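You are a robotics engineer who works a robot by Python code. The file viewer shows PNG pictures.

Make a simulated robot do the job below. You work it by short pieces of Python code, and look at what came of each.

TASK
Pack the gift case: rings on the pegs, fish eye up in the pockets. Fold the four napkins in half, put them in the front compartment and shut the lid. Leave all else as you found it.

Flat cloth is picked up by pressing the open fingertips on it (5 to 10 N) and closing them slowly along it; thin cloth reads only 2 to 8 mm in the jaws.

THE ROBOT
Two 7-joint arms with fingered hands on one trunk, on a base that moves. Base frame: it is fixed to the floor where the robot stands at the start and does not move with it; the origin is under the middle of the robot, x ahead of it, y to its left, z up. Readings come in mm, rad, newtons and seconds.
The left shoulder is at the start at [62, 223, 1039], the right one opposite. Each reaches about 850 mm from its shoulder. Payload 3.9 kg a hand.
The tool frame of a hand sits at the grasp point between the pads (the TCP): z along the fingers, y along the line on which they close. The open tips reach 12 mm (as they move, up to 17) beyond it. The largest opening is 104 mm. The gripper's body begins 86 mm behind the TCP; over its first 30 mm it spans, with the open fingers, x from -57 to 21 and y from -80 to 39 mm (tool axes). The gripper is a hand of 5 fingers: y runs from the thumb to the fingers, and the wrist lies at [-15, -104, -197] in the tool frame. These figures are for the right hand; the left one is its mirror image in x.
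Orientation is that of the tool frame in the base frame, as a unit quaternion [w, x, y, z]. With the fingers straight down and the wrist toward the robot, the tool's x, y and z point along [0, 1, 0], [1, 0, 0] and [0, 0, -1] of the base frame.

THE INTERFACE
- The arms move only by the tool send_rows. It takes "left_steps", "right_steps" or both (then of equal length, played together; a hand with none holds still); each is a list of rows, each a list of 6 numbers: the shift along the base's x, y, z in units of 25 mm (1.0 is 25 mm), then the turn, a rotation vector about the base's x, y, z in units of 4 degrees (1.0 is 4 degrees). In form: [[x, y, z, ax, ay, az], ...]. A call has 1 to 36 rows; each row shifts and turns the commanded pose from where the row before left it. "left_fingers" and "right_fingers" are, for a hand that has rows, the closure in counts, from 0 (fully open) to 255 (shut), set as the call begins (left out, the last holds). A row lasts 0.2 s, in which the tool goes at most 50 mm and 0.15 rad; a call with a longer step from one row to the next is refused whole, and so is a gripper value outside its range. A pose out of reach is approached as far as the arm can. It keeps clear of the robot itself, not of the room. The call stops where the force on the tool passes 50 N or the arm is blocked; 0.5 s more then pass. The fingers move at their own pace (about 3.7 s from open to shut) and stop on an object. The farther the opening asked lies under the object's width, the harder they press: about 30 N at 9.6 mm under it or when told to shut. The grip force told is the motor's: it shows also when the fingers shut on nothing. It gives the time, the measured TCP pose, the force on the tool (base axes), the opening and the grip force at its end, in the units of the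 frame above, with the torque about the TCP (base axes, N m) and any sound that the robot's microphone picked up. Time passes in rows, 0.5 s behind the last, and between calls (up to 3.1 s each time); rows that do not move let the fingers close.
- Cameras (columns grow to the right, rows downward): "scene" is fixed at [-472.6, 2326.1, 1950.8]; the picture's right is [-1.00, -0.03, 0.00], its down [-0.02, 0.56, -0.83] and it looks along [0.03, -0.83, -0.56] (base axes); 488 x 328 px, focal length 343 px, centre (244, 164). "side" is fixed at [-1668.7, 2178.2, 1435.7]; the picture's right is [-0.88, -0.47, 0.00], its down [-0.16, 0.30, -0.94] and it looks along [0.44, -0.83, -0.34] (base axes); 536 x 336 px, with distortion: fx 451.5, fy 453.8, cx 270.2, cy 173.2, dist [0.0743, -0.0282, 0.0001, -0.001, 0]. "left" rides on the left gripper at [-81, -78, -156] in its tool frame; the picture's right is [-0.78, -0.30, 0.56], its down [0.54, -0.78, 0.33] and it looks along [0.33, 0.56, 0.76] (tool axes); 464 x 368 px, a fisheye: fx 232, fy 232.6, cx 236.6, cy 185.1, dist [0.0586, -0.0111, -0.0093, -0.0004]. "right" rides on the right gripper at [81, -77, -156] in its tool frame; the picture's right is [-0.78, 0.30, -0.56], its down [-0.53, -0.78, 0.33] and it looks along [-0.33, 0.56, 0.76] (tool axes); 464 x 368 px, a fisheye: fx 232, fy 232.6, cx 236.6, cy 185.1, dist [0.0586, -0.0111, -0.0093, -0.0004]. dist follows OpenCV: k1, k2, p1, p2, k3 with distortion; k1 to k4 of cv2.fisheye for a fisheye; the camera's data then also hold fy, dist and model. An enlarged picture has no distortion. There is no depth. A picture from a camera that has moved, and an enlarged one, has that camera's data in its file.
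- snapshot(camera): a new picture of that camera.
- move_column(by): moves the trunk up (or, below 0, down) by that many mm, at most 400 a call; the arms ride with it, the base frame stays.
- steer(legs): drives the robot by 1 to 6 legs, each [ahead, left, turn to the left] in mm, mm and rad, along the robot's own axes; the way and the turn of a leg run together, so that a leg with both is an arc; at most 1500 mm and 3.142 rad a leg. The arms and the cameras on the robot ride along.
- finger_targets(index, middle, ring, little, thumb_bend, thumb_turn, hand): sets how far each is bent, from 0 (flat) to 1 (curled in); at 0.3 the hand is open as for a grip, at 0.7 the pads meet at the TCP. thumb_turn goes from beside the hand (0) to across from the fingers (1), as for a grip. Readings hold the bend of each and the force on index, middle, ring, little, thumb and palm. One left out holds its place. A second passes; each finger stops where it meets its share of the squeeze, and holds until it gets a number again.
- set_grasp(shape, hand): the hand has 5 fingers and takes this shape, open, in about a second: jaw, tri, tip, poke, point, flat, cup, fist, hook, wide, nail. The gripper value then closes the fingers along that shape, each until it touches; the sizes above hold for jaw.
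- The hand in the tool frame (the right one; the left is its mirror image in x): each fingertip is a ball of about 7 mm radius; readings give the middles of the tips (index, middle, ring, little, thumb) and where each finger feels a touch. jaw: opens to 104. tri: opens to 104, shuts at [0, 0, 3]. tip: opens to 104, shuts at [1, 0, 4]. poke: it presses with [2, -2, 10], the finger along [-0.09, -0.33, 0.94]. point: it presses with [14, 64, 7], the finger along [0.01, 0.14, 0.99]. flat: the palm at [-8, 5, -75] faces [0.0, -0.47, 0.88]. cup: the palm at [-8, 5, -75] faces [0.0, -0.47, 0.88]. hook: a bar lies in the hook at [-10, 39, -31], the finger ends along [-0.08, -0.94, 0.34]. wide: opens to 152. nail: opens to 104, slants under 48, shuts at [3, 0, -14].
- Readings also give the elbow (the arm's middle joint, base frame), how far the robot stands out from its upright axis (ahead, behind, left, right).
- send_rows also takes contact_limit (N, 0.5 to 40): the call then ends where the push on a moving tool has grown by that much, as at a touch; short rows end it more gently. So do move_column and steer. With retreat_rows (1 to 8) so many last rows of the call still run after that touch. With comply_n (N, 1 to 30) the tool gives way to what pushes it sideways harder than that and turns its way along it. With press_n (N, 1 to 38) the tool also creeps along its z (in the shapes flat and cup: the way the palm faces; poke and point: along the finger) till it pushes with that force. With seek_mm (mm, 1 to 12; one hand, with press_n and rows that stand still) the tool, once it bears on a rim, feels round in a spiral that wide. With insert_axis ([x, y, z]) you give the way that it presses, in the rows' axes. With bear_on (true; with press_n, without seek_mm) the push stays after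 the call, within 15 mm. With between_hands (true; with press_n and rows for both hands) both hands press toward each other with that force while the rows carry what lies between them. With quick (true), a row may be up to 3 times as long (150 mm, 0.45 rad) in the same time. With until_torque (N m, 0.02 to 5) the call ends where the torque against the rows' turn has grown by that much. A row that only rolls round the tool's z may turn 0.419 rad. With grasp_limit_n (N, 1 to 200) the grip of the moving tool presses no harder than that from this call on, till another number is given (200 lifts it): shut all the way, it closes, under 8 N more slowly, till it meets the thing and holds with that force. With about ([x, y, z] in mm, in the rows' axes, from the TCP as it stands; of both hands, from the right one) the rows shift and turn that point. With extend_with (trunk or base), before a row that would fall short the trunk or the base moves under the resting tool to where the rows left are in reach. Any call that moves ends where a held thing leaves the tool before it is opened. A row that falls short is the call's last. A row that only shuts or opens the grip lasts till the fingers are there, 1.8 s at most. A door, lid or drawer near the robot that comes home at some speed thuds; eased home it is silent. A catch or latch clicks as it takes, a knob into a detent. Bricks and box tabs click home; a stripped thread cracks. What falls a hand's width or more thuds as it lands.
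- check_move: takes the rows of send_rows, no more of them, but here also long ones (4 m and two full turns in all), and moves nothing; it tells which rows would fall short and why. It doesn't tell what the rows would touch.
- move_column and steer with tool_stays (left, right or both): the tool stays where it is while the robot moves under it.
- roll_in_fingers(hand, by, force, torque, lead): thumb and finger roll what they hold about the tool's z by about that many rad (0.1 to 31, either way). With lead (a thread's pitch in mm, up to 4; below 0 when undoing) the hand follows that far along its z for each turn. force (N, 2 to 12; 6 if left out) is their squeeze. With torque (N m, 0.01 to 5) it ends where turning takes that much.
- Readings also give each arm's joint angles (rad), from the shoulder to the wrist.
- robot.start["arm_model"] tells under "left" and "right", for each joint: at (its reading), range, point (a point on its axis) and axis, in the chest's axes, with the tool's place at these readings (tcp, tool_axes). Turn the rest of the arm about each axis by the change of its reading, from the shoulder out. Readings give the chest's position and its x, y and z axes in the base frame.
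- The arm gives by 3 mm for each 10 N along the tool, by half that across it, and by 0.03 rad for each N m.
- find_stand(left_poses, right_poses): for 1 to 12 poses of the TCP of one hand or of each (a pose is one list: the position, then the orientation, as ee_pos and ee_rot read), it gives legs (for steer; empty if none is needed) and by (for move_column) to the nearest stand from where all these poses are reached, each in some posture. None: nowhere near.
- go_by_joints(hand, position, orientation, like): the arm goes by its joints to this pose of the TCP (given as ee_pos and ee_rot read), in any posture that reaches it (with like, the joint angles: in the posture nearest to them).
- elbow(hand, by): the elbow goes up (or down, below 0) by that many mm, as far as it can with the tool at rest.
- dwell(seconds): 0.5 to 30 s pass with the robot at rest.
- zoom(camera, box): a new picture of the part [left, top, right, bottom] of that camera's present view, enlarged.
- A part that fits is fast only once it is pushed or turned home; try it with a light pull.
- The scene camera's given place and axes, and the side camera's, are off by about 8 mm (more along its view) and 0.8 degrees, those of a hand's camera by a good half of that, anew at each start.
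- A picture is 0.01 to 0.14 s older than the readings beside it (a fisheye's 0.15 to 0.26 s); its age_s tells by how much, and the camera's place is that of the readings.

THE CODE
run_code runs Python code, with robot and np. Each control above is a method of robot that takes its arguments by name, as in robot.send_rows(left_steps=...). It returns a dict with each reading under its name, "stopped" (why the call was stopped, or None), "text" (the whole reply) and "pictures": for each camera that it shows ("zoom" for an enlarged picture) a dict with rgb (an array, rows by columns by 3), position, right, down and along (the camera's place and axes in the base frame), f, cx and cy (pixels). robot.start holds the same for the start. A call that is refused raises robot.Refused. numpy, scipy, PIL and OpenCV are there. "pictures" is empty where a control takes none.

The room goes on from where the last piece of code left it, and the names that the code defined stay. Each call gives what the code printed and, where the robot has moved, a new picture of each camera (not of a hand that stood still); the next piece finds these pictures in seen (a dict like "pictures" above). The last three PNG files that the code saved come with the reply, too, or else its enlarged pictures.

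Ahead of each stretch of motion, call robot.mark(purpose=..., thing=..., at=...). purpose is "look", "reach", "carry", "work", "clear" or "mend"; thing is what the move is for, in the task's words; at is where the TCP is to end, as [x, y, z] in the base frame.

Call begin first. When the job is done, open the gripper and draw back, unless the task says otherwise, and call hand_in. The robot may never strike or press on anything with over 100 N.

Request:
begin()

```text
The code runs in /workdir/runs/start0.
t: 0.0
left_ee_pos: [390.2, 267.1, 1147.1]
left_ee_rot: [-0.001, 0.706, 0.708, -0.001]
left_force: [0.0, 0.0, 0.0]
left_wrist_torque: [0.0, 0.0, 0.0]
left_opening: 103.5
left_finger_force: 0.0
left_shape: jaw
left_bend: [0.3, 0.3, 0.3, 0.3, 0.3, 0.97]
left_finger forces: [0.1, 0.0, 0.1, 0.1, 0.1, 0.1]
left_fingertips: [[-6.2, 57.4, 3.2], [10.9, 58.3, 4.0], [28.0, 59.4, -0.2], [43.3, 57.2, -18.6], [-0.3, -58.6, 2.2]]
left_joint angles: [0.204, 2.229, 0.723, 1.965, 2.053, -1.367, 0.764]
left_elbow: [72.0, 474.0, 1251.0]
right_ee_pos: [298.9, -42.0, 1192.5]
right_ee_rot: [0.001, 0.707, 0.707, 0.001]
right_force: [0.0, 0.0, 0.0]
right_wrist_torque: [0.0, 0.0, 0.0]
right_opening: 103.8
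right_finger_force: 0.0
right_shape: jaw
right_bend: [0.3, 0.3, 0.3, 0.3, 0.3, 0.97]
right_finger forces: [0.1, 0.0, 0.1, 0.1, 0.0, 0.0]
right_fingertips: [[6.8, 57.7, 2.5], [-11.4, 58.8, 3.1], [-27.2, 58.7, -0.1], [-42.7, 56.4, -19.2], [0.0, -58.8, 2.6]]
right_joint angles: [2.765, 0.445, -1.332, 1.861, -1.129, 1.836, -1.625]
right_elbow: [219.0, -347.0, 1300.0]
trunk travel left (down, up): [-165.0, 226.0]
robot x, y, heading: [0.5, 0.6, 0.005]
stands out: [470.0, 430.0, 560.0, 410.0]
chest position: [23.0, 1.1, 1046.1]
chest axes: [[0.9833, -0.0001, -0.1819], [0.0, 1.0, -0.001], [0.1819, 0.001, 0.9833]]
at 0 s; pictures: scene, right, left, side
```

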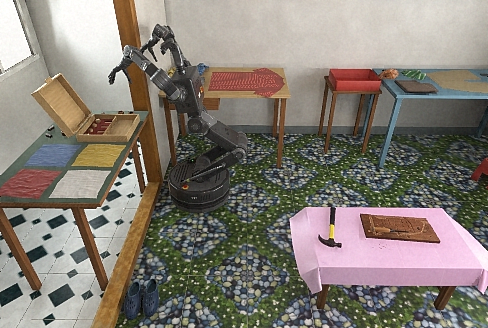

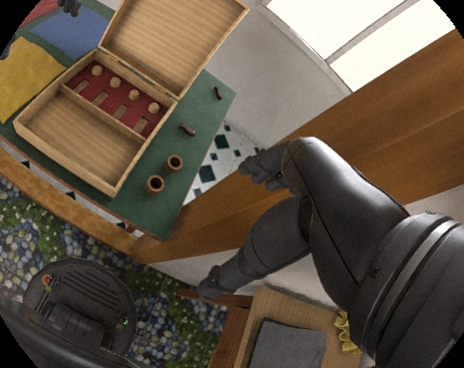

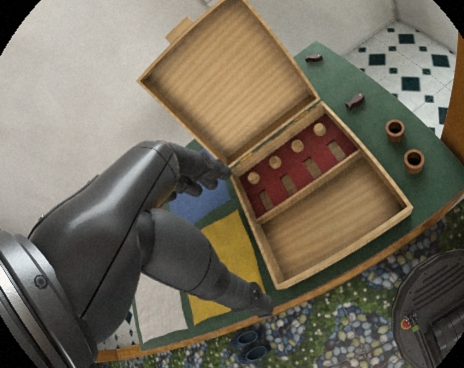

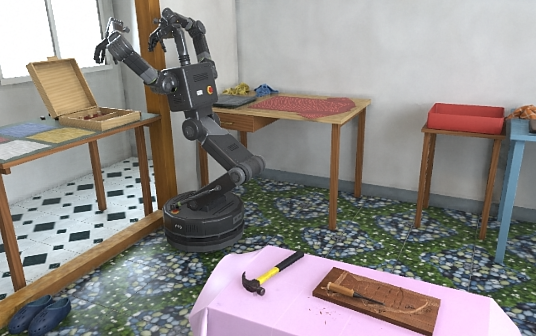

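```python
import numpy as np, cv2, json
from PIL import Image
print(robot.start.keys())
for k,v in robot.start['pictures'].items():
    print(k,{a:(b if a!='rgb' else b.shape) for a,b in v.items()})
print(robot.start['arm_model'])
z=robot.zoom(camera='scene',box=[0,60,170,220])
print(z['text'])
print({a:(b if a!='rgb' else b.shape) for a,b in z['pictures']['zoom'].items()})
z2=robot.zoom(camera='left',box=[220,30,450,300])
z3=robot.zoom(camera='right',box=[0,20,260,250])
```

```text
dict_keys(['stopped', 'text', 't', 'left_ee_pos', 'left_ee_rot', 'left_force', 'left_wrist_torque', 'left_opening', 'left_finger_force', 'left_shape', 'left_bend', 'left_finger forces', 'left_fingertips', 'left_joint angles', 'left_elbow', 'right_ee_pos', 'right_ee_rot', 'right_force', 'right_wrist_torque', 'right_opening', 'right_finger_force', 'right_shape', 'right_bend', 'right_finger forces', 'right_fingertips', 'right_joint angles', 'right_elbow', 'trunk travel left (down, up)', 'robot x, y, heading', 'stands out', 'chest position', 'chest axes', 'pictures', 'arm_model'])
scene {'position': array([-472.6, 2326.1, 1950.8]), 'right': array([-0.9995, -0.0331,  0.    ]), 'down': array([-0.0185,  0.5601, -0.8282]), 'along': array([ 0.0274, -0.8278, -0.5604]), 'f': 342.6, 'cx': 244.0, 'cy': 164.0, 'age_s': 0.04, 'rgb': (328, 488, 3)}
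right {'position': array([ 221.6,   40.1, 1348.7]), 'right': array([ 0.2957, -0.776 ,  0.5572]), 'down': array([-0.777 , -0.5346, -0.3323]), 'along': array([ 0.5558, -0.3346, -0.761 ]), 'f': 232.0, 'cx': 236.6, 'cy': 185.1, 'fy': 232.6, 'dist': array([ 0.0586, -0.0111, -0.0093, -0.0004]), 'model': 'fisheye', 'age_s': 0.246, 'rgb': (368, 464, 3)}
left {'position': array([ 312.4,  185.9, 1303.9]), 'right': array([-0.2969, -0.7772, -0.5548]), 'down': array([-0.7783,  0.5336, -0.3308]), 'along': array([ 0.5532,  0.3336, -0.7634]), 'f': 232.0, 'cx': 236.6, 'cy': 185.1, 'fy': 232.6, 'dist': array([ 0.0586, -0.0111, -0.0093, -0.0004]), 'model': 'fisheye', 'age_s': 0.217, 'rgb': (368, 464, 3)}
side {'position': array([-1668.7,  2178.2,  1435.7]), 'right': array([-0.8843, -0.4669,  0.    ]), 'down': array([-0.161 ,  0.3049, -0.9387]), 'along': array([ 0.4382, -0.8301, -0.3448]), 'f': 451.5, 'cx': 270.2, 'cy': 173.2, 'fy': 453.8, 'dist': array([ 0.0743, -0.0282,  0.0001, -0.001 ,  0.    ]), 'model': 'radial', 'age_s': 0.042, 'rgb': (336, 536, 3)}
{'left': {'at': [0.2042, 2.22879, 0.72257, 1.96542, 2.05181, -1.36729, 0.7648], 'range': [[-1.15192, 2.96706], [-0.40143, 2.56563], [-2.56563, 2.56563], [0.03491, 2.51327], [-2.86234, 2.86234], [-2.00713, 2.00713], [-3.00197, 3.00197]], 'point': [[39.5, 152.5, 0.7], [39.5, 222.0, 0.8], [27.3, 299.7, 59.7], [11.3, 472.9, 210.5], [74.6, 418.8, 263.7], [203.7, 279.5, 342.4], [244.2, 279.5, 305.2]], 'axis': [[0.0002, -1.0, -0.001], [0.9792, 0.0, 0.2031], [0.1244, -0.7906, -0.5996], [0.768, 0.4593, -0.4464], [-0.6278, 0.6777, -0.3828], [-0.4676, -0.7215, -0.5106], [-0.7363, -0.0017, 0.6767]], 'slides': [False, False, False, False, False, False, False], 'tcp': [342.1, 264.8, 167.3], 'tool_axes': [[-0.0013, 1.0, 0.0011], [0.9835, 0.0011, 0.1807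], [0.1807, 0.0013, -0.9835]]}, 'right': {'at': [2.76425, 0.44506, -1.33204, 1.86017, -1.12853, 1.83591, -1.62525], 'range': [[-1.15192, 2.96706], [-0.40143, 2.56563], [-2.56563, 2.56563], [0.03491, 2.51327], [-2.86234, 2.86234], [-2.00713, 2.00713], [-3.00197, 3.00197]], 'point': [[39.6, -154.6, 0.4], [39.6, -224.1, 0.3], [72.2, -266.5, 82.8], [147.1, -347.8, 284.7], [137.8, -257.9, 324.5], [105.3, -59.9, 369.3], [145.9, -59.8, 332.2]], 'axis': [[0.0002, -1.0, -0.001], [0.9298, 0.0005, -0.3681], [0.3323, -0.4313, 0.8388], [-0.9409, -0.2139, 0.2627], [-0.1582, 0.9631, 0.2177], [-0.6734, 0.056, -0.7372], [0.7384, 0.0018, -0.6744]], 'slides': [False, False, False, False, False, False, False], 'tcp': [244.2, -44.4, 194.7], 'tool_axes': [[-0.0002, 1.0, 0.0024], [0.983, -0.0002, 0.1838], [0.1838, 0.0024, -0.983]]}}
2.05 times; it has an f, cx and cy of its own
{'position': array([-472.6, 2326.1, 1950.8]), 'right': array([-0.9995, -0.0331,  0.    ]), 'down': array([-0.0185,  0.5601, -0.8282]), 'along': array([ 0.0274, -0.8278, -0.5604]), 'f': 702.2, 'cx': 500.2, 'cy': 213.2, 'age_s': 0.04, 'rgb': (328, 488, 3)}
at 0 s; pictures: 002_zoom.png, 003_zoom.png, 004_zoom.png
```

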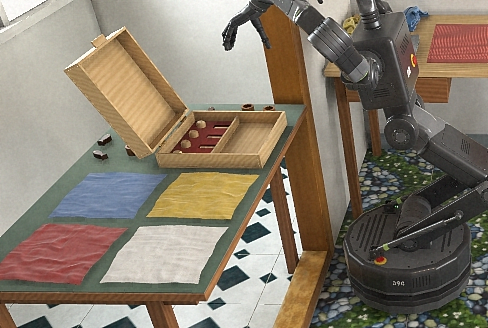

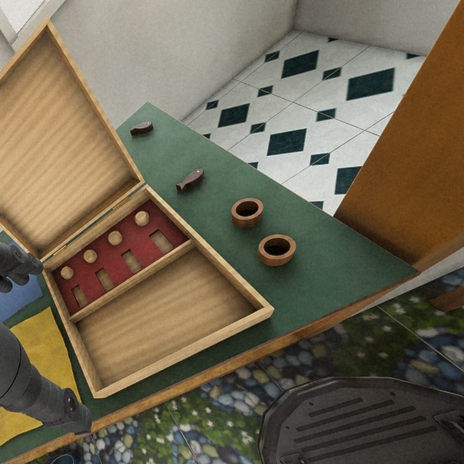

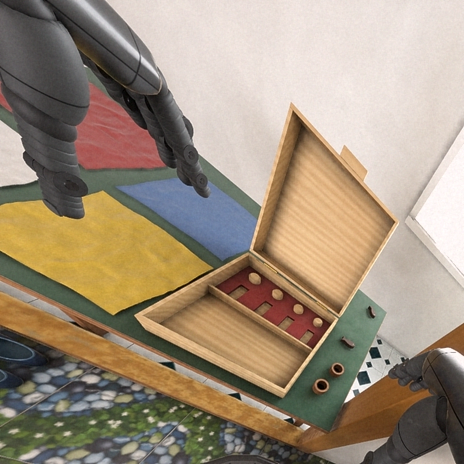

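```python
import os
def show(p,name,scale=1):
    im=Image.fromarray(p['rgb'] if isinstance(p,dict) else p)
    if scale!=1: im=im.resize((int(im.width*scale),int(im.height*scale)),Image.LANCZOS)
    im.save(name)
def Z(cam,box):
    return robot.zoom(camera=cam,box=box)['pictures']['zoom']
a=Z('scene',[20,100,100,160]); show(a,'a.png',2)
b=Z('scene',[70,95,150,150]); show(b,'b.png',2)
c=Z('side',[0,50,170,170]); show(c,'c.png',2)
```

```text
at 0 s; pictures: a.png, b.png, c.png
```

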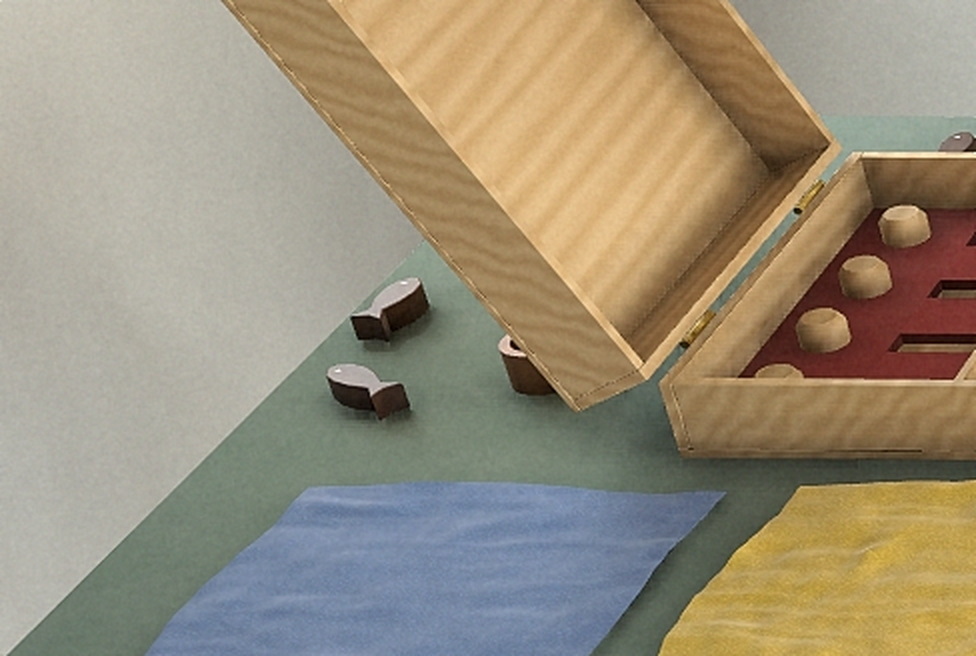

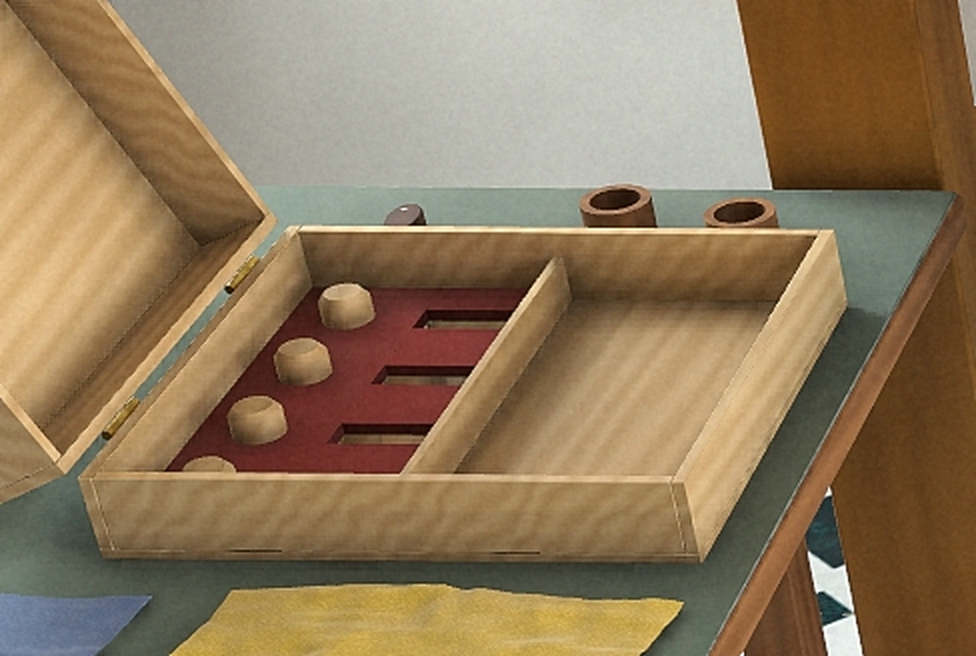

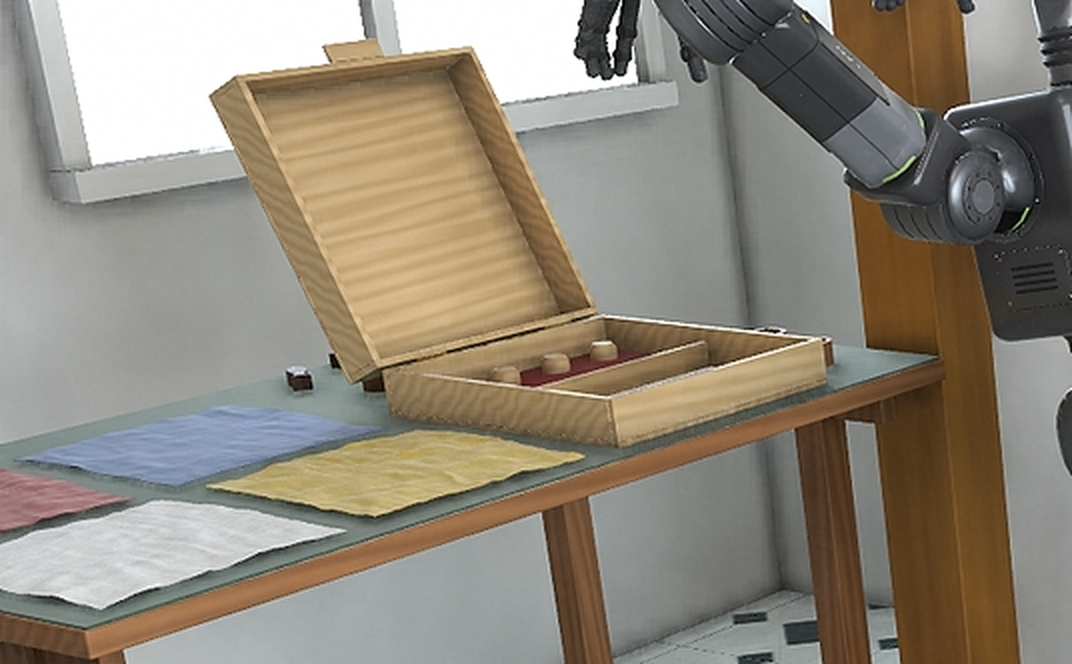

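```python
def ray(p,u,v):
    x=(u-p['cx'])/p['f']; y=(v-p['cy'])/p.get('fy',p['f'])
    m=p.get('model')
    if m=='fisheye':
        td=np.hypot(x,y); k=p['dist']; t=td
        for i in range(20):
            t=td/(1+k[0]*t**2+k[1]*t**4+k[2]*t**6+k[3]*t**8)
        s=np.sin(t)/max(td,1e-9); d=np.array([x*s,y*s,np.cos(t)])
    elif m=='radial':
        K=np.array([[p['f'],0,p['cx']],[0,p['fy'],p['cy']],[0,0,1]])
        q=cv2.undistortPoints(np.array([[[u,v]]],float),K,np.array(p['dist']))[0,0]; d=np.array([q[0],q[1],1])
    else: d=np.array([x,y,1.])
    w=d[0]*p['right']+d[1]*p['down']+d[2]*p['along']
    return np.array(p['position'],float),w/np.linalg.norm(w)
def proj(p,P):
    P=np.asarray(P,float); d=P-p['position']
    c=np.stack([d@p['right'],d@p['down'],d@p['along']],-1)
    m=p.get('model')
    if m=='fisheye':
        r=np.hypot(c[...,0],c[...,1]); t=np.arctan2(r,c[...,2]); k=p['dist']
        td=t*(1+k[0]*t**2+k[1]*t**4+k[2]*t**6+k[3]*t**8)
        x=c[...,0]/np.maximum(r,1e-9)*td; y=c[...,1]/np.maximum(r,1e-9)*td
    else:
        x=c[...,0]/c[...,2]; y=c[...,1]/c[...,2]
        if m=='radial':
            k=p['dist']; r2=x*x+y*y; s=1+k[0]*r2+k[1]*r2*r2
            x,y=x*s+2*k[2]*x*y+k[3]*(r2+2*x*x), y*s+k[2]*(r2+2*y*y)+2*k[3]*x*y
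    return np.stack([x*p['f']+p['cx'],y*p.get('fy',p['f'])+p['cy']],-1)
def onz(p,u,v,z):
    o,d=ray(p,u,v); return o+d*(z-o[2])/d[2]
def tri(*obs):
    A=np.zeros((3,3));b=np.zeros(3);rs=[]
    for p,u,v in obs:
        o,d=ray(p,u,v); M=np.eye(3)-np.outer(d,d); A+=M;b+=M@o; rs.append((o,M))
    X=np.linalg.solve(A,b)
    return X,[round(float(np.linalg.norm(M@(X-o))),1) for o,M in rs]
np.set_printoptions(precision=1,suppress=True)
L1=Z('left',[225,90,425,295]); show(L1,'a.png',2)
R1=Z('right',[10,35,200,205]); show(R1,'b.png',2)
print({a:(b if a!='rgb' else b.shape) for a,b in L1.items()})
print({a:(b if a!='rgb' else b.shape) for a,b in R1.items()})
```

```text
{'position': array([ 312.4,  185.9, 1303.9]), 'right': array([-0.3, -0.8, -0.6]), 'down': array([-0.8,  0.5, -0.3]), 'along': array([ 0.6,  0.3, -0.8]), 'f': 390.9, 'cx': 26.0, 'cy': 212.1, 'age_s': 0.217, 'rgb': (464, 464, 3)}
{'position': array([ 221.6,   40.1, 1348.7]), 'right': array([ 0.3, -0.8,  0.6]), 'down': array([-0.8, -0.5, -0.3]), 'along': array([ 0.6, -0.3, -0.8]), 'f': 204.8, 'cx': 439.1, 'cy': 439.1, 'age_s': 0.246, 'rgb': (464, 464, 3)}
at 0 s; pictures: a.png, b.png
```

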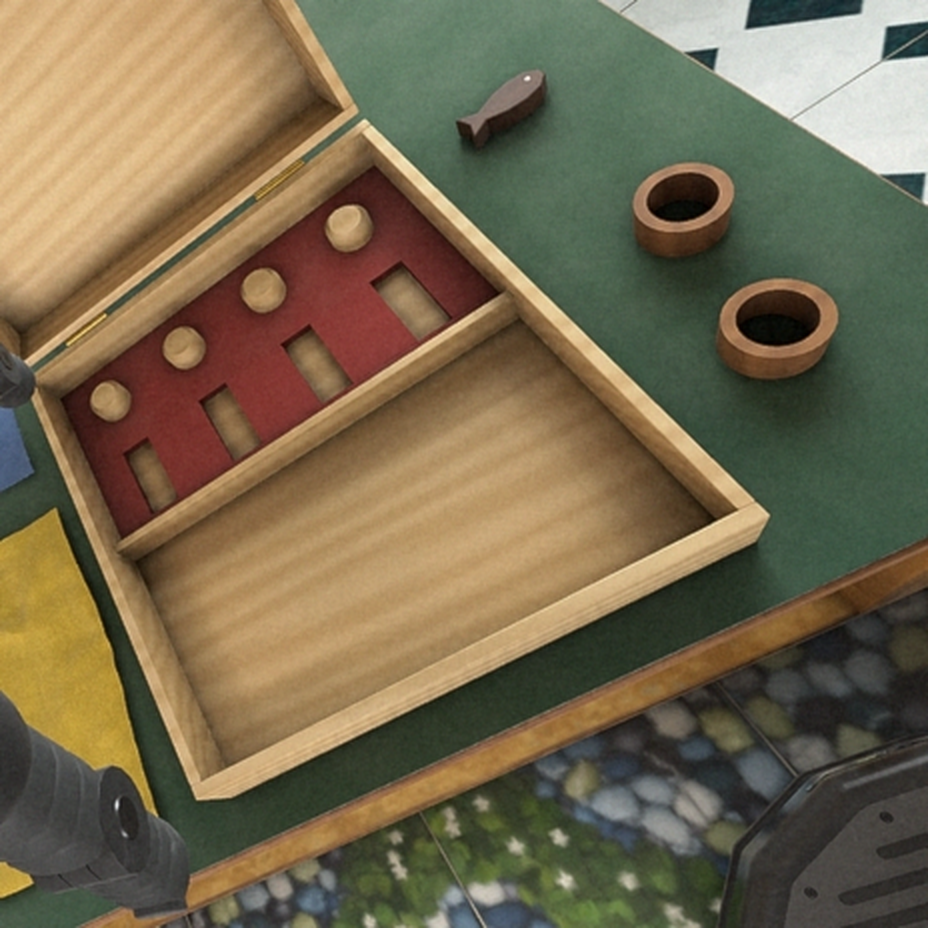

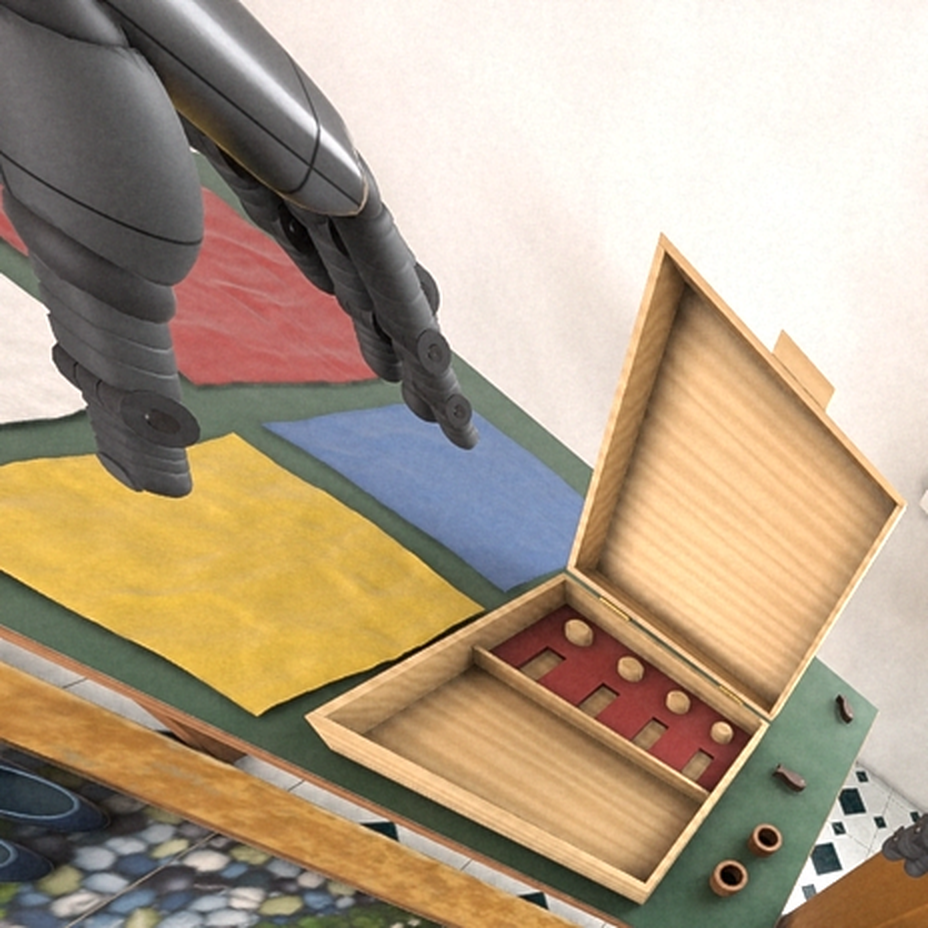

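```python
def T2(l,r): return tri((L1,l[0]/2,l[1]/2),(R1,r[0]/2,r[1]/2))
for n,l,r in [('BR',(365,119),(770,722)),('FR',(769,514),(646,898)),('FL',(197,798),(305,717)),('BL',(32,375),(566,571)),('ringA',(684,197),(766,837)),('ringB',(779,313),(730,876)),('FRbottom',(758,541),(641,905)),('peg4',(349,220),(722,731)),('peg1',(108,398),(579,630))]:
    print(n,T2(l,r))
S0=Z('scene',[0,60,170,220])
print('scene',[ (n,tri((L1,l[0]/2,l[1]/2),(R1,r[0]/2,r[1]/2),(b,s[0]/2,s[1]/2))) for n,l,r,s in [('BR',(365,119),(770,722),(290,227)),('FR',(769,514),(646,898),(833,230)),('FL',(197,798),(305,717),(685,477)),('BL',(32,375),(566,571),(80,476))]])
```

```text
BR (array([701.2,  87.6, 858.9]), [4.1, 4.1])
FR (array([378.9,  76.5, 855.2]), [1.1, 1.1])
FL (array([369.8, 370.7, 869.8]), [5.4, 5.4])
BL (array([677.5, 373.3, 874.9]), [5.0, 5.0])
ringA (array([533.5,   2. , 849.6]), [1.5, 1.5])
ringB (array([456.2,  14. , 849.4]), [0.8, 0.8])
FRbottom (array([376.5,  79.3, 826.4]), [3.1, 3.1])
peg4 (array([652.4, 132.3, 837.3]), [1.4, 1.4])
peg1 (array([653.3, 340.9, 827.4]), [4.7, 4.7])
scene [('BR', (array([704.1,  87.2, 853.4]), [2.6, 5.7, 3.2])), ('FR', (array([377. ,  75.2, 849.5]), [1.9, 4.6, 6.5])), ('FL', (array([371. , 380.8, 848.8]), [3.6, 9.0, 6.7])), ('BL', (array([700.8, 388.4, 847.4]), [4.8, 6.9, 2.2]))]
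at 0 s; pictures: 010_zoom.png
```

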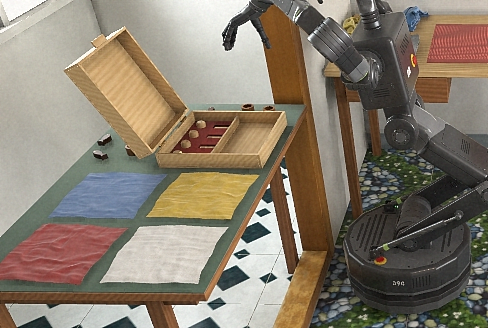

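```python
def ortho(p,z,x0,x1,y0,y1,s=1.0,grid=50,label=True):
    # image: up = +x, left = +y
    H=int((x1-x0)*s);W=int((y1-y0)*s)
    xs=x1-(np.arange(H)+.5)/s; ys=y1-(np.arange(W)+.5)/s
    X,Y=np.meshgrid(xs,ys,indexing='ij')
    P=np.stack([X,Y,np.full_like(X,z)],-1)
    uv=(proj(p,P)-0.5).astype(np.float32)
    im=cv2.remap(np.ascontiguousarray(p['rgb']),uv[...,0],uv[...,1],cv2.INTER_CUBIC)
    behind=((P-p['position'])@p['along'])<1
    im[behind]=0
    if grid:
        ov=im.copy()
        for x in np.arange(np.ceil(x0/grid)*grid,x1,grid):
            r=int((x1-x)*s); cv2.line(ov,(0,r),(W,r),(255,255,255),1)
        for y in np.arange(np.ceil(y0/grid)*grid,y1,grid):
            c=int((y1-y)*s); cv2.line(ov,(c,0),(c,H),(255,255,255),1)
        im=cv2.addWeighted(im,.75,ov,.25,0)
        for x in np.arange(np.ceil(x0/grid)*grid,x1,grid):
            r=int((x1-x)*s); cv2.putText(im,str(int(x)),(2,r-2),0,.4,(0,255,255),1)
        for y in np.arange(np.ceil(y0/grid)*grid,y1,grid):
            c=int((y1-y)*s); cv2.putText(im,str(int(y)),(c+2,12),0,.4,(0,255,255),1)
    return im
S1=Z('scene',[0,95,160,215])
show(ortho(S1,800,280,1100,-150,1150,0.9),'a.png')
show(S1,'b.png',2)
SD=Z('side',[0,95,165,185]); show(SD,'c.png',2)
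```

```text
at 0 s; pictures: a.png, b.png, c.png
```

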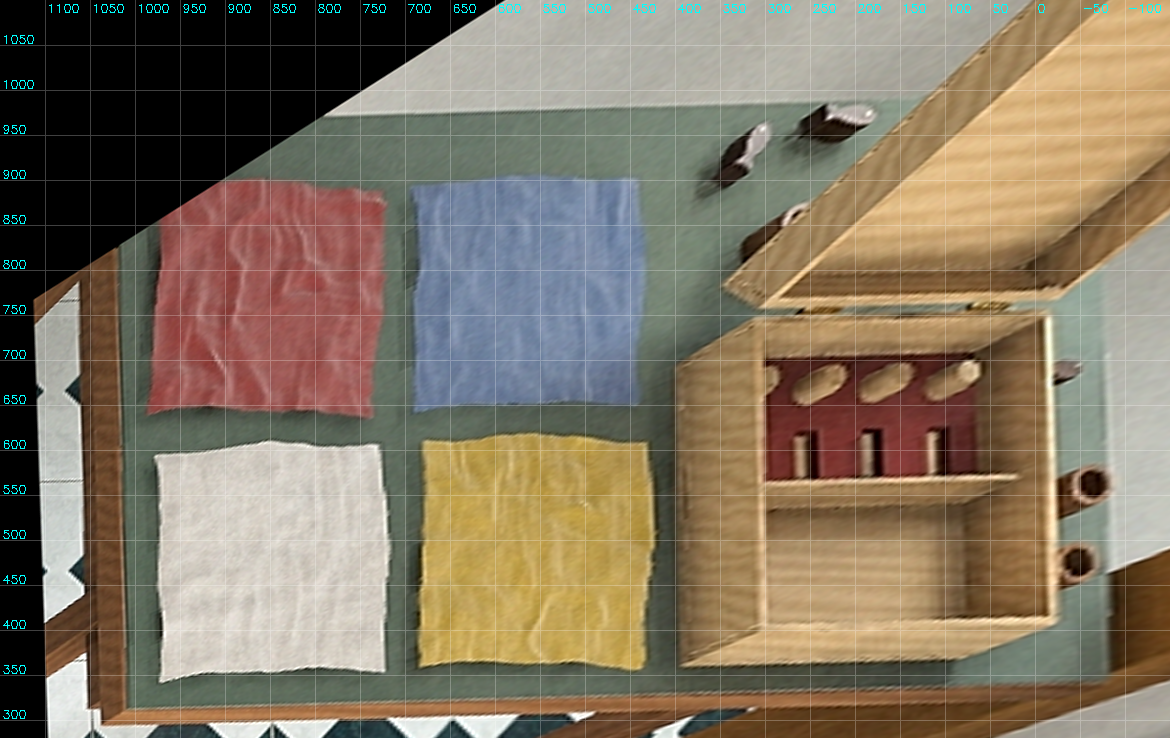

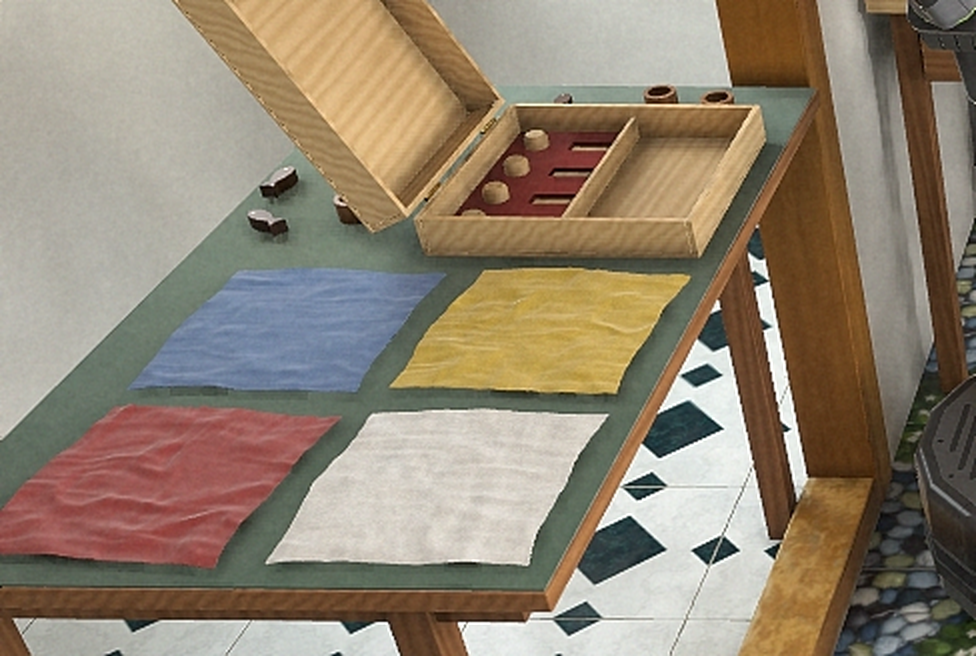

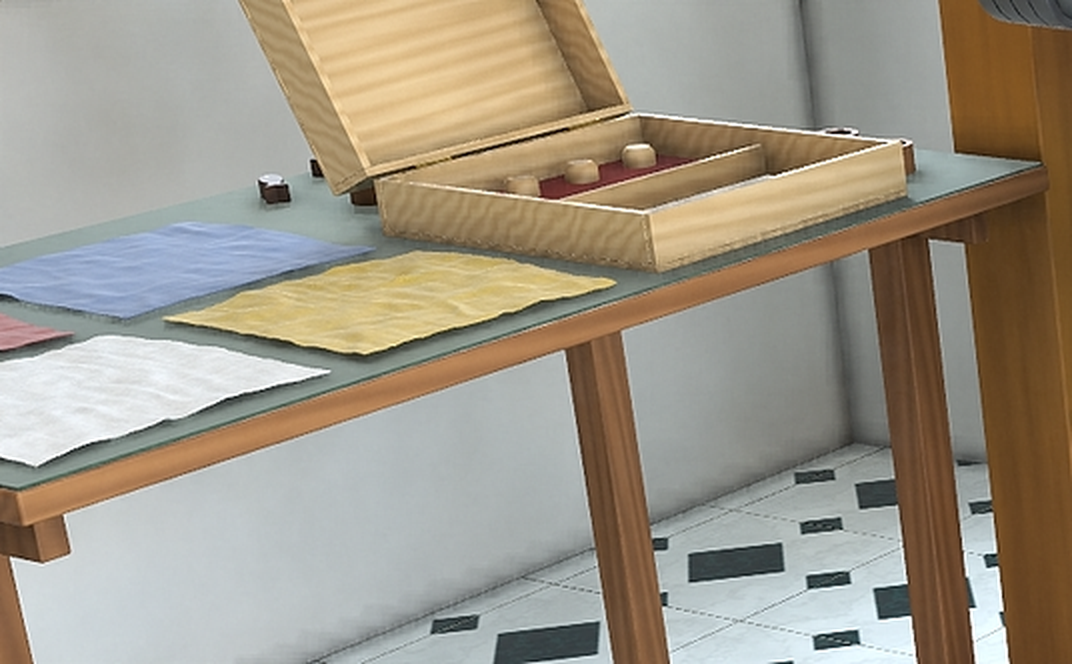

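```python
def tile(ims,cols=2,scale=1):
    ims=[i['rgb'] if isinstance(i,dict) else i for i in ims]
    h=max(i.shape[0] for i in ims);w=max(i.shape[1] for i in ims)
    rows=(len(ims)+cols-1)//cols
    o=np.zeros((rows*h,cols*w,3),np.uint8)
    for k,i in enumerate(ims): o[k//cols*h:k//cols*h+i.shape[0],k%cols*w:k%cols*w+i.shape[1]]=i
    return o
f1=Z('left',[295,40,335,80]); f2=Z('right',[198,73,238,113]); f3=Z('left',[335,80,375,120]); f4=Z('right',[167,110,207,150])
show(tile([f1,f2,f3,f4]),'a.png')
s1=Z('side',[35,105,85,140]); s2=Z('scene',[38,118,78,148])
show(s1,'b.png',2); show(s2,'c.png',2)
```

```text
at 0 s; pictures: a.png, b.png, c.png
```

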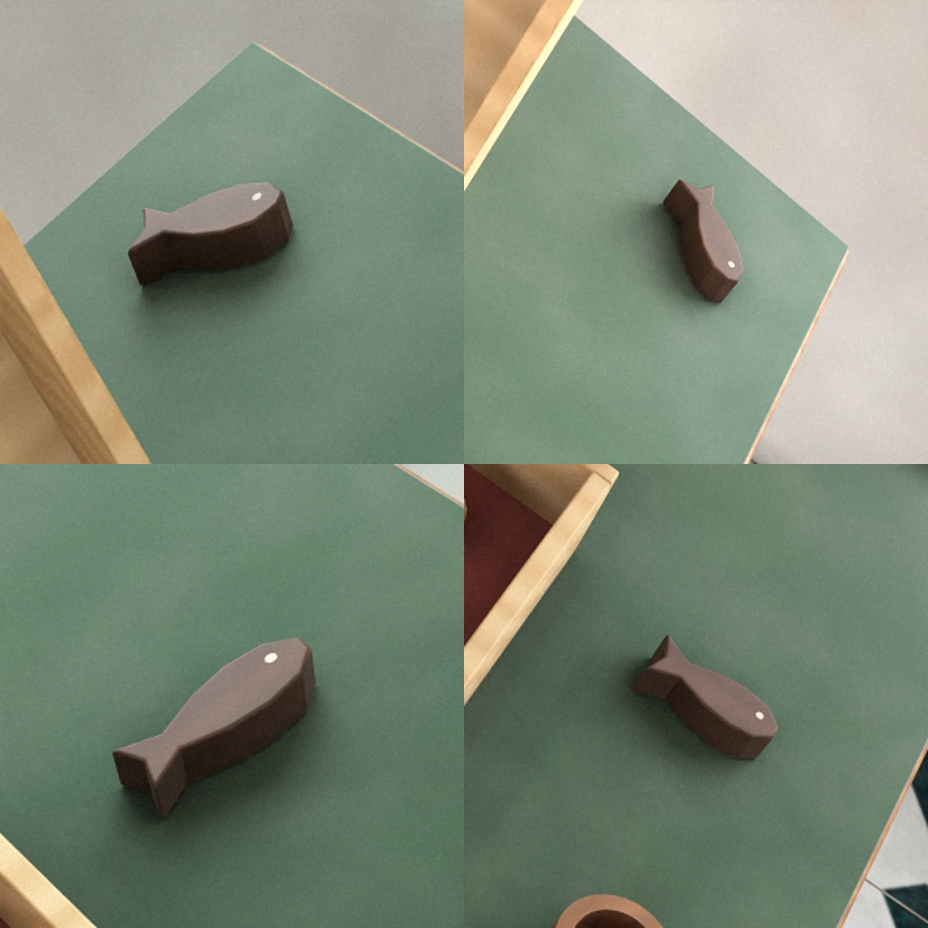

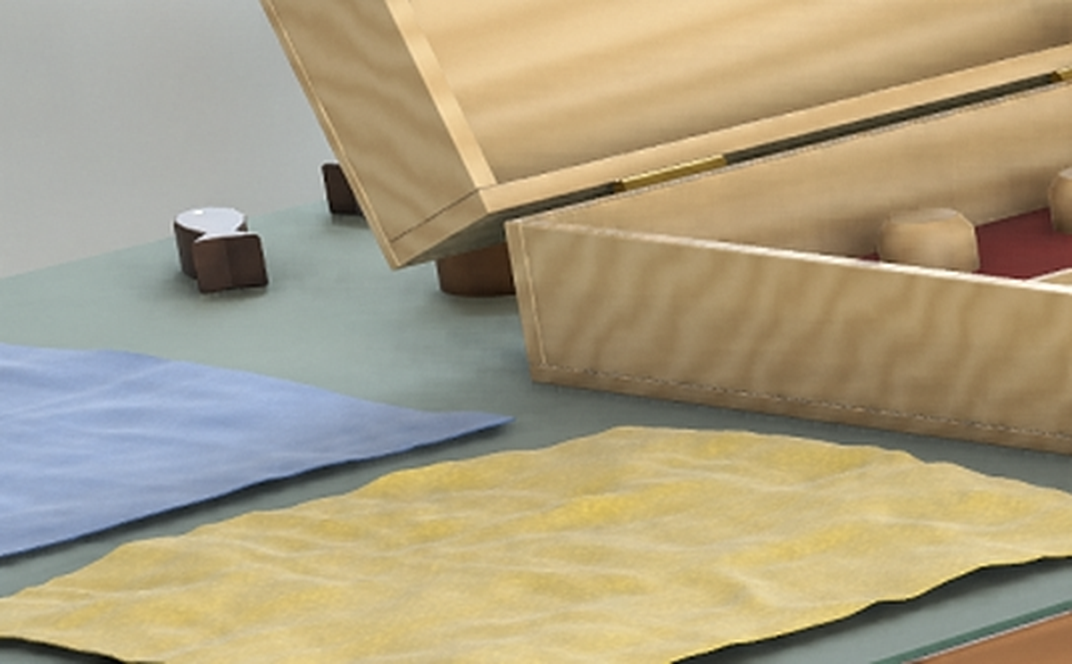

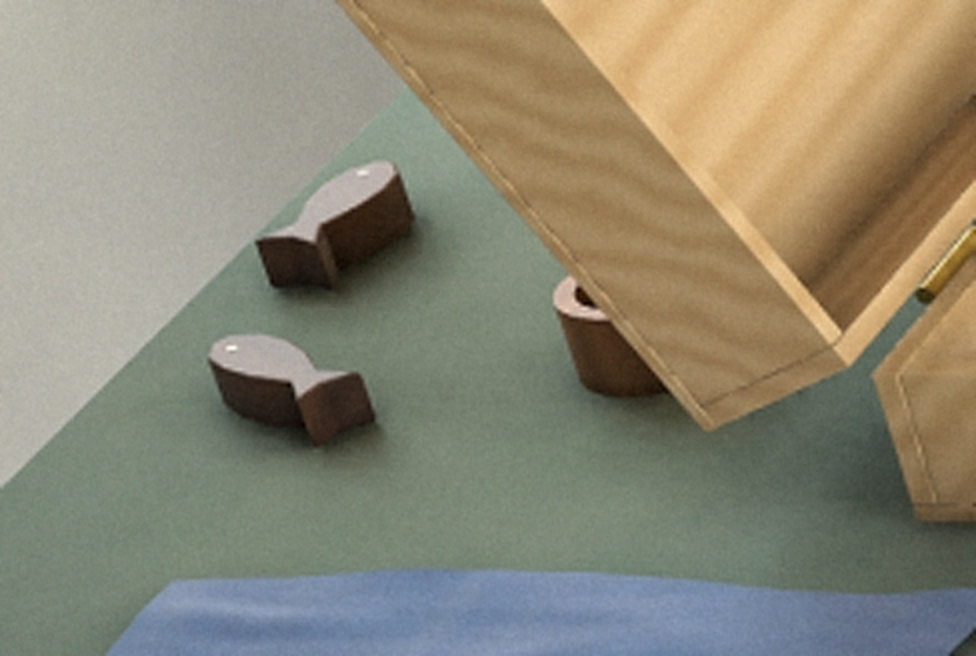

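```python
base={k:v for k,v in robot.start['pictures'].items()}
def zoom_at(cam,P,half=20,p=None):
    p=p or robot.snapshot(camera=cam)['pictures'][cam]
    u,v=proj(p,P); H,W=p['rgb'].shape[:2]
    asp=1 if cam in('left','right') else W/H
    l=int(np.clip(round(u-half*asp),0,W-2*half*asp)); t=int(np.clip(round(v-half),0,H-2*half))
    return Z(cam,[l,t,int(l+2*half*asp),t+2*half])
def gridded(p,step=50):
    im=np.ascontiguousarray(p['rgb']).copy(); H,W=im.shape[:2]
    for x in range(0,W,step):
        cv2.line(im,(x,0),(x,6),(0,255,255),1); cv2.putText(im,str(x),(x+2,16),0,.35,(0,255,255),1)
    for y in range(step,H,step):
        cv2.line(im,(0,y),(6,y),(0,255,255),1); cv2.putText(im,str(y),(8,y+4),0,.35,(0,255,255),1)
    return im
LL=Z('left',[130,0,340,190]); show(LL,'a.png',2)
RR=Z('right',[85,0,260,140]); show(RR,'b.png',2)
SS=Z('scene',[25,65,155,150]); show(SS,'c.png',2)
```

```text
at 0 s; pictures: a.png, b.png, c.png
```

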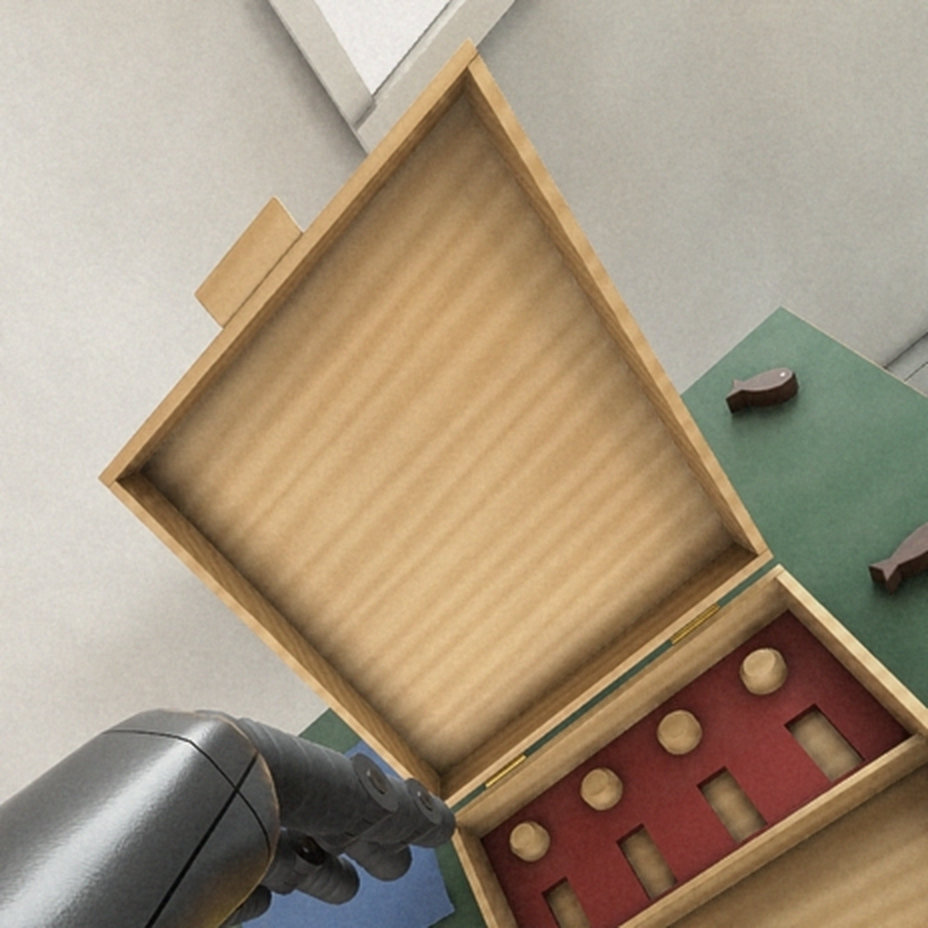

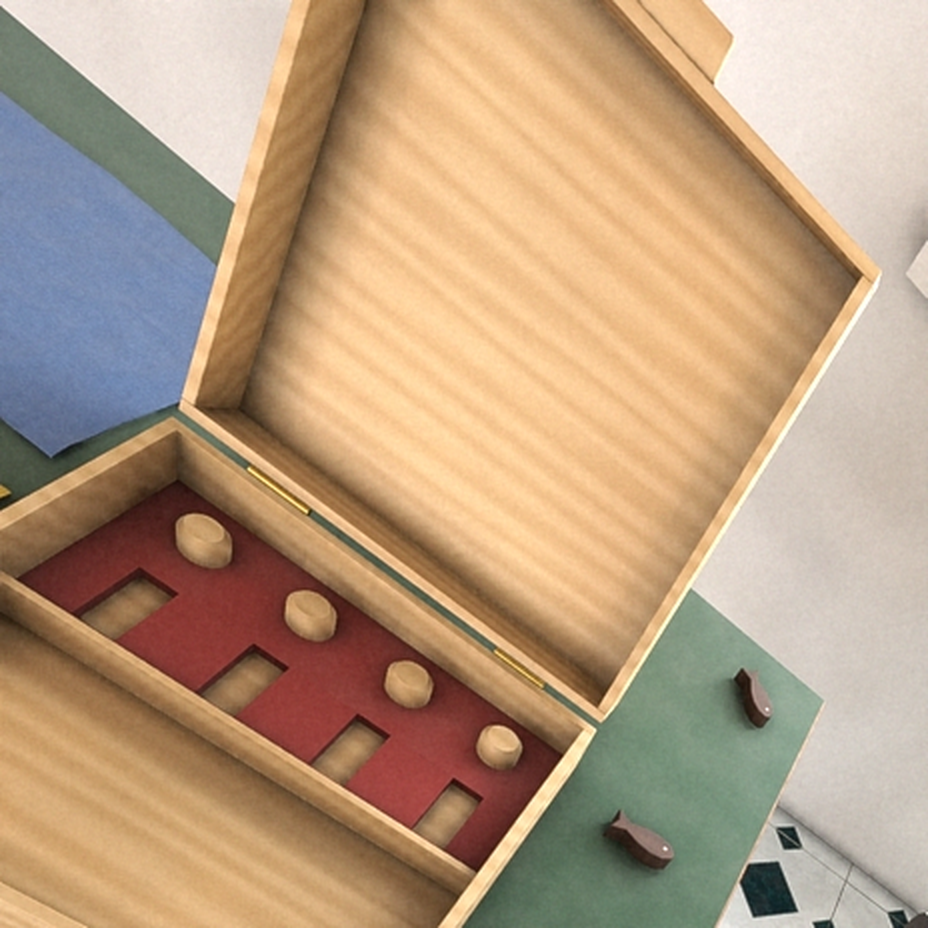

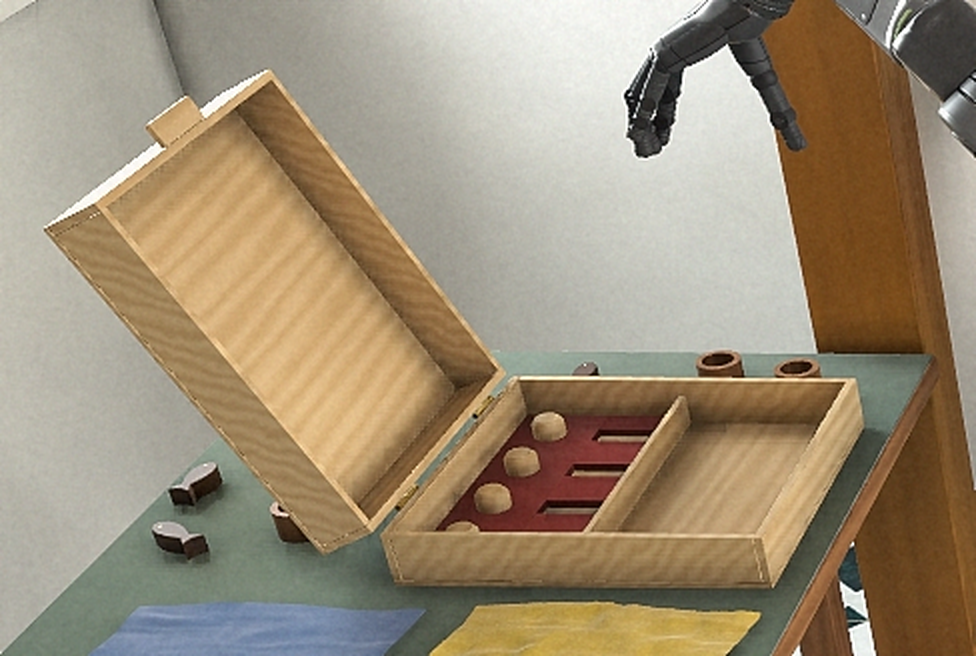

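```python
from scipy.optimize import least_squares
from scipy.spatial.transform import Rotation as Rot
CAMS=['left','right','scene','side']
corr={k:np.zeros(6) for k in CAMS}
def fixp(p,cam,cr=None):
    cr=corr[cam] if cr is None else cr
    R=np.stack([p['right'],p['down'],p['along']],1)
    U,_,Vt=np.linalg.svd(R); R=U@Vt
    R2=R@Rot.from_rotvec(cr[3:]).as_matrix()
    q=dict(p); q['position']=p['position']+R@cr[:3]; q['right'],q['down'],q['along']=R2.T
    return q
OBS=[]
def add(p,cam,d,s=2,w=1):
    for n,(u,v) in d.items(): OBS.append((p,cam,n,u/s,v/s,w))
add(L1,'left',dict(cBR=(365,119),cFR=(769,514),cFL=(197,798),bFR=(758,541),ringA=(684,197),ringB=(779,313),eyeN=(527,78)))
add(LL,'left',dict(lFR=(471,38),lFL=(98,478),lBR=(775,556),cBR=(780,565),tBR=(782,306),tabR=(275,196),tabL=(194,293),eyeF=(782,374)))
add(RR,'right',dict(lFR=(878,270),lBL=(180,405),lBR=(600,722),cBR=(596,729),cBL=(175,416),tBR=(823,701),eyeF=(766,709),eyeN=(666,848),tabR=(731,35)))
add(R1,'right',dict(cFR=(646,898),cFL=(305,717),lFL=(662,232),lFR=(903,503),tabL=(781,330),tabR=(834,387),ringA=(766,837),ringB=(730,876)))
add(SS,'scene',dict(lFR=(270,69),lFL=(100,202),oFL=(44,228),oBL=(324,555),lBL=(371,531),lBR=(504,371),cBR=(514,377),cBL=(381,534),cFL=(764,536),cFR=(856,379),bFL=(774,587),bBL=(396,584),bFR=(864,425),tFR=(932,356),ringA=(718,358),ringB=(797,368),tabR=(188,95),tabL=(150,124)))
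add(c,'side',dict(lFL=(239,76),oFL=(210,95),lFR=(471,46),oBL=(351,383),lBL=(379,367),cBL=(383,372),cFL=(611,399),cFR=(824,338),bFL=(617,446),bBL=(390,414),bFR=(827,382),tFR=(942,359),tFL=(84,628)))
add(S1,'scene',dict(tFL=(545,590)))
add(f1,'left',dict(eyeF=(257,196),tBR=(252,43)),1); add(f2,'right',dict(eyeF=(731-464,264),tBR=(847-464,247)),1)
add(f3,'left',dict(eyeN=(271,658-464)),1); add(f4,'right',dict(eyeN=(760-464,715-464)),1)
add(s1,'side',dict(eye3=(198,213)),2,.5); add(s2,'scene',dict(eye3=(231,348)),2,.5)
M0=dict(cx=377,cy=77,tz=800,yaw=0.02,L=325,W=305,H=50,hx=3,hz=0,th=2.1,Hl=50)
def casept(m,n):
    L,W,H=m['L'],m['W'],m['H']
    x=0 if n[1]=='F' else L; y=0 if n[2]=='R' else W
    if n[0]=='c': q=np.array([x,y,H])
    elif n[0]=='b': q=np.array([x,y,0])
    else:
        q=np.array([x,y,H+(m['Hl'] if n[0]=='o' else 0)]); h=np.array([L+m['hx'],0,H+m['hz']])
        q=h+Rot.from_rotvec([0,m['th'],0]).apply(q-h)
    return Rot.from_rotvec([0,0,m['yaw']]).apply(q)+[m['cx'],m['cy'],m['tz']]
def iscase(n): return len(n)==3 and n[0] in 'cblo' and n[1] in 'FB' and n[2] in 'LR'
def BA(extra=None,verbose=True):
    global M,PTS
    free=sorted({o[2] for o in OBS if not iscase(o[2])})
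    p0={}
    for n in free:
        p0[n]=tri(*[(fixp(o[0],o[1]),o[3],o[4]) for o in OBS if o[2]==n])[0]
    mk=list(M0)
    x0=np.concatenate([corr[k] for k in CAMS]+[[M0[k] for k in mk]]+[p0[n] for n in free])
    def un(x):
        cr={k:x[6*i:6*i+6] for i,k in enumerate(CAMS)}; m=dict(zip(mk,x[24:24+len(mk)])); P=dict(zip(free,x[24+len(mk):].reshape(-1,3))); return cr,m,P
    def res(x):
        cr,m,P=un(x); r=[]; cache={}
        for p,cam,n,u,v,w in OBS:
            if id(p) not in cache: cache[id(p)]=fixp(p,cam,cr[cam])
            X=casept(m,n) if iscase(n) else P[n]
            r+=list((proj(cache[id(p)],X)-[u,v])*w/0.8)
        for k in CAMS:
            s=(2.6,.0045) if k in('left','right') else (6,.009)
            r+=list(cr[k][:3]/s[0])+list(cr[k][3:]/s[1])
        for n in free:
            if n[0]=='t' and n[1] in 'FB': r.append((P[n][2]-m['tz'])/.5)
        r.append(m['hz']/1.)
        if extra: r+=list(extra(cr,m,P))
        return np.array(r)
    s=least_squares(res,x0,loss='soft_l1',x_scale='jac')
    cr,M,PTS=un(s.x); corr.update({k:v.copy() for k,v in cr.items()})
    if verbose:
        print({k:round(float(v),3) for k,v in M.items()})
        for k in CAMS: print(k,corr[k][:3],np.degrees(corr[k][3:]).round(2).tolist())
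        for n in free: print(n,PTS[n])
        r=res(s.x)[:2*len(OBS)].reshape(-1,2); print('rms',np.sqrt((r**2).mean()),[(o[1],o[2],e) for o,e in zip(OBS,r) if np.hypot(*e)>2])
    return s
s=BA()
for n in ['cFR','cFL','cBR','cBL','lFR','lFL','oFL','oBL','oFR','oBR']: print(n,casept(M,n))
```

```text
{'cx': 387.7, 'cy': 79.471, 'tz': 781.614, 'yaw': 0.033, 'L': 333.936, 'W': 313.845, 'H': 50.466, 'hx': 4.341, 'hz': -0.609, 'th': 2.006, 'Hl': 54.455}
left [-1.  -0.4 10.4] [0.14, -0.29, 0.14]
right [ 1.4  5.2 -5.1] [0.13, -0.12, -0.42]
scene [-8.6  4.3  0.7] [-0.15, -0.1, -0.45]
side [ 1.4 -1.2  0.3] [0.18, -0.43, 0.54]
eye3 [952.6 341.1 798.1]
eyeF [917.1 -15.2 799.6]
eyeN [695.7  -4.5 797.9]
ringA [555.4  -4.1 810.3]
ringB [473.8   7.5 806.8]
tBR [1012.6  -62.8  781.6]
tFL [ 326.1 1009.1  781.5]
tFR [361.7 -80.7 781.4]
tabL [ 872.7  286.7 1157.5]
tabR [ 874.4  219.3 1157.7]
rms 0.7579656076484449 [('right', 'lBL', array([-0.4,  2.3])), ('right', 'cFR', array([ 0.6, -4. ])), ('scene', 'lFL', array([-2.3, -0. ])), ('side', 'tFR', array([-1.7, -1.5]))]
cFR [387.7  79.5 832.1]
cFL [377.5 393.1 832.1]
cBR [721.5  90.3 832.1]
cBL [711.2 404.  832.1]
lFR [ 869.    95.1 1137.9]
lFL [ 858.7  408.8 1137.9]
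oFL [ 908.1  410.4 1115. ]
oBL [767.3 405.8 812.2]
oFR [ 918.3   96.8 1115. ]
oBR [777.5  92.2 812.2]
at 0 s; pictures: none, as the robot has not moved
```

```python
A=Z('scene',[100,0,260,328]); show(A,'a.png',3)
B=Z('side',[90,0,300,300]); show(B,'b.png',2.5)
show(ortho(fixp(base['scene'],'scene'),0,-600,1200,-900,1500,0.45,100),'c.png')
```

```text
at 0 s; pictures: a.png, b.png, c.png
```

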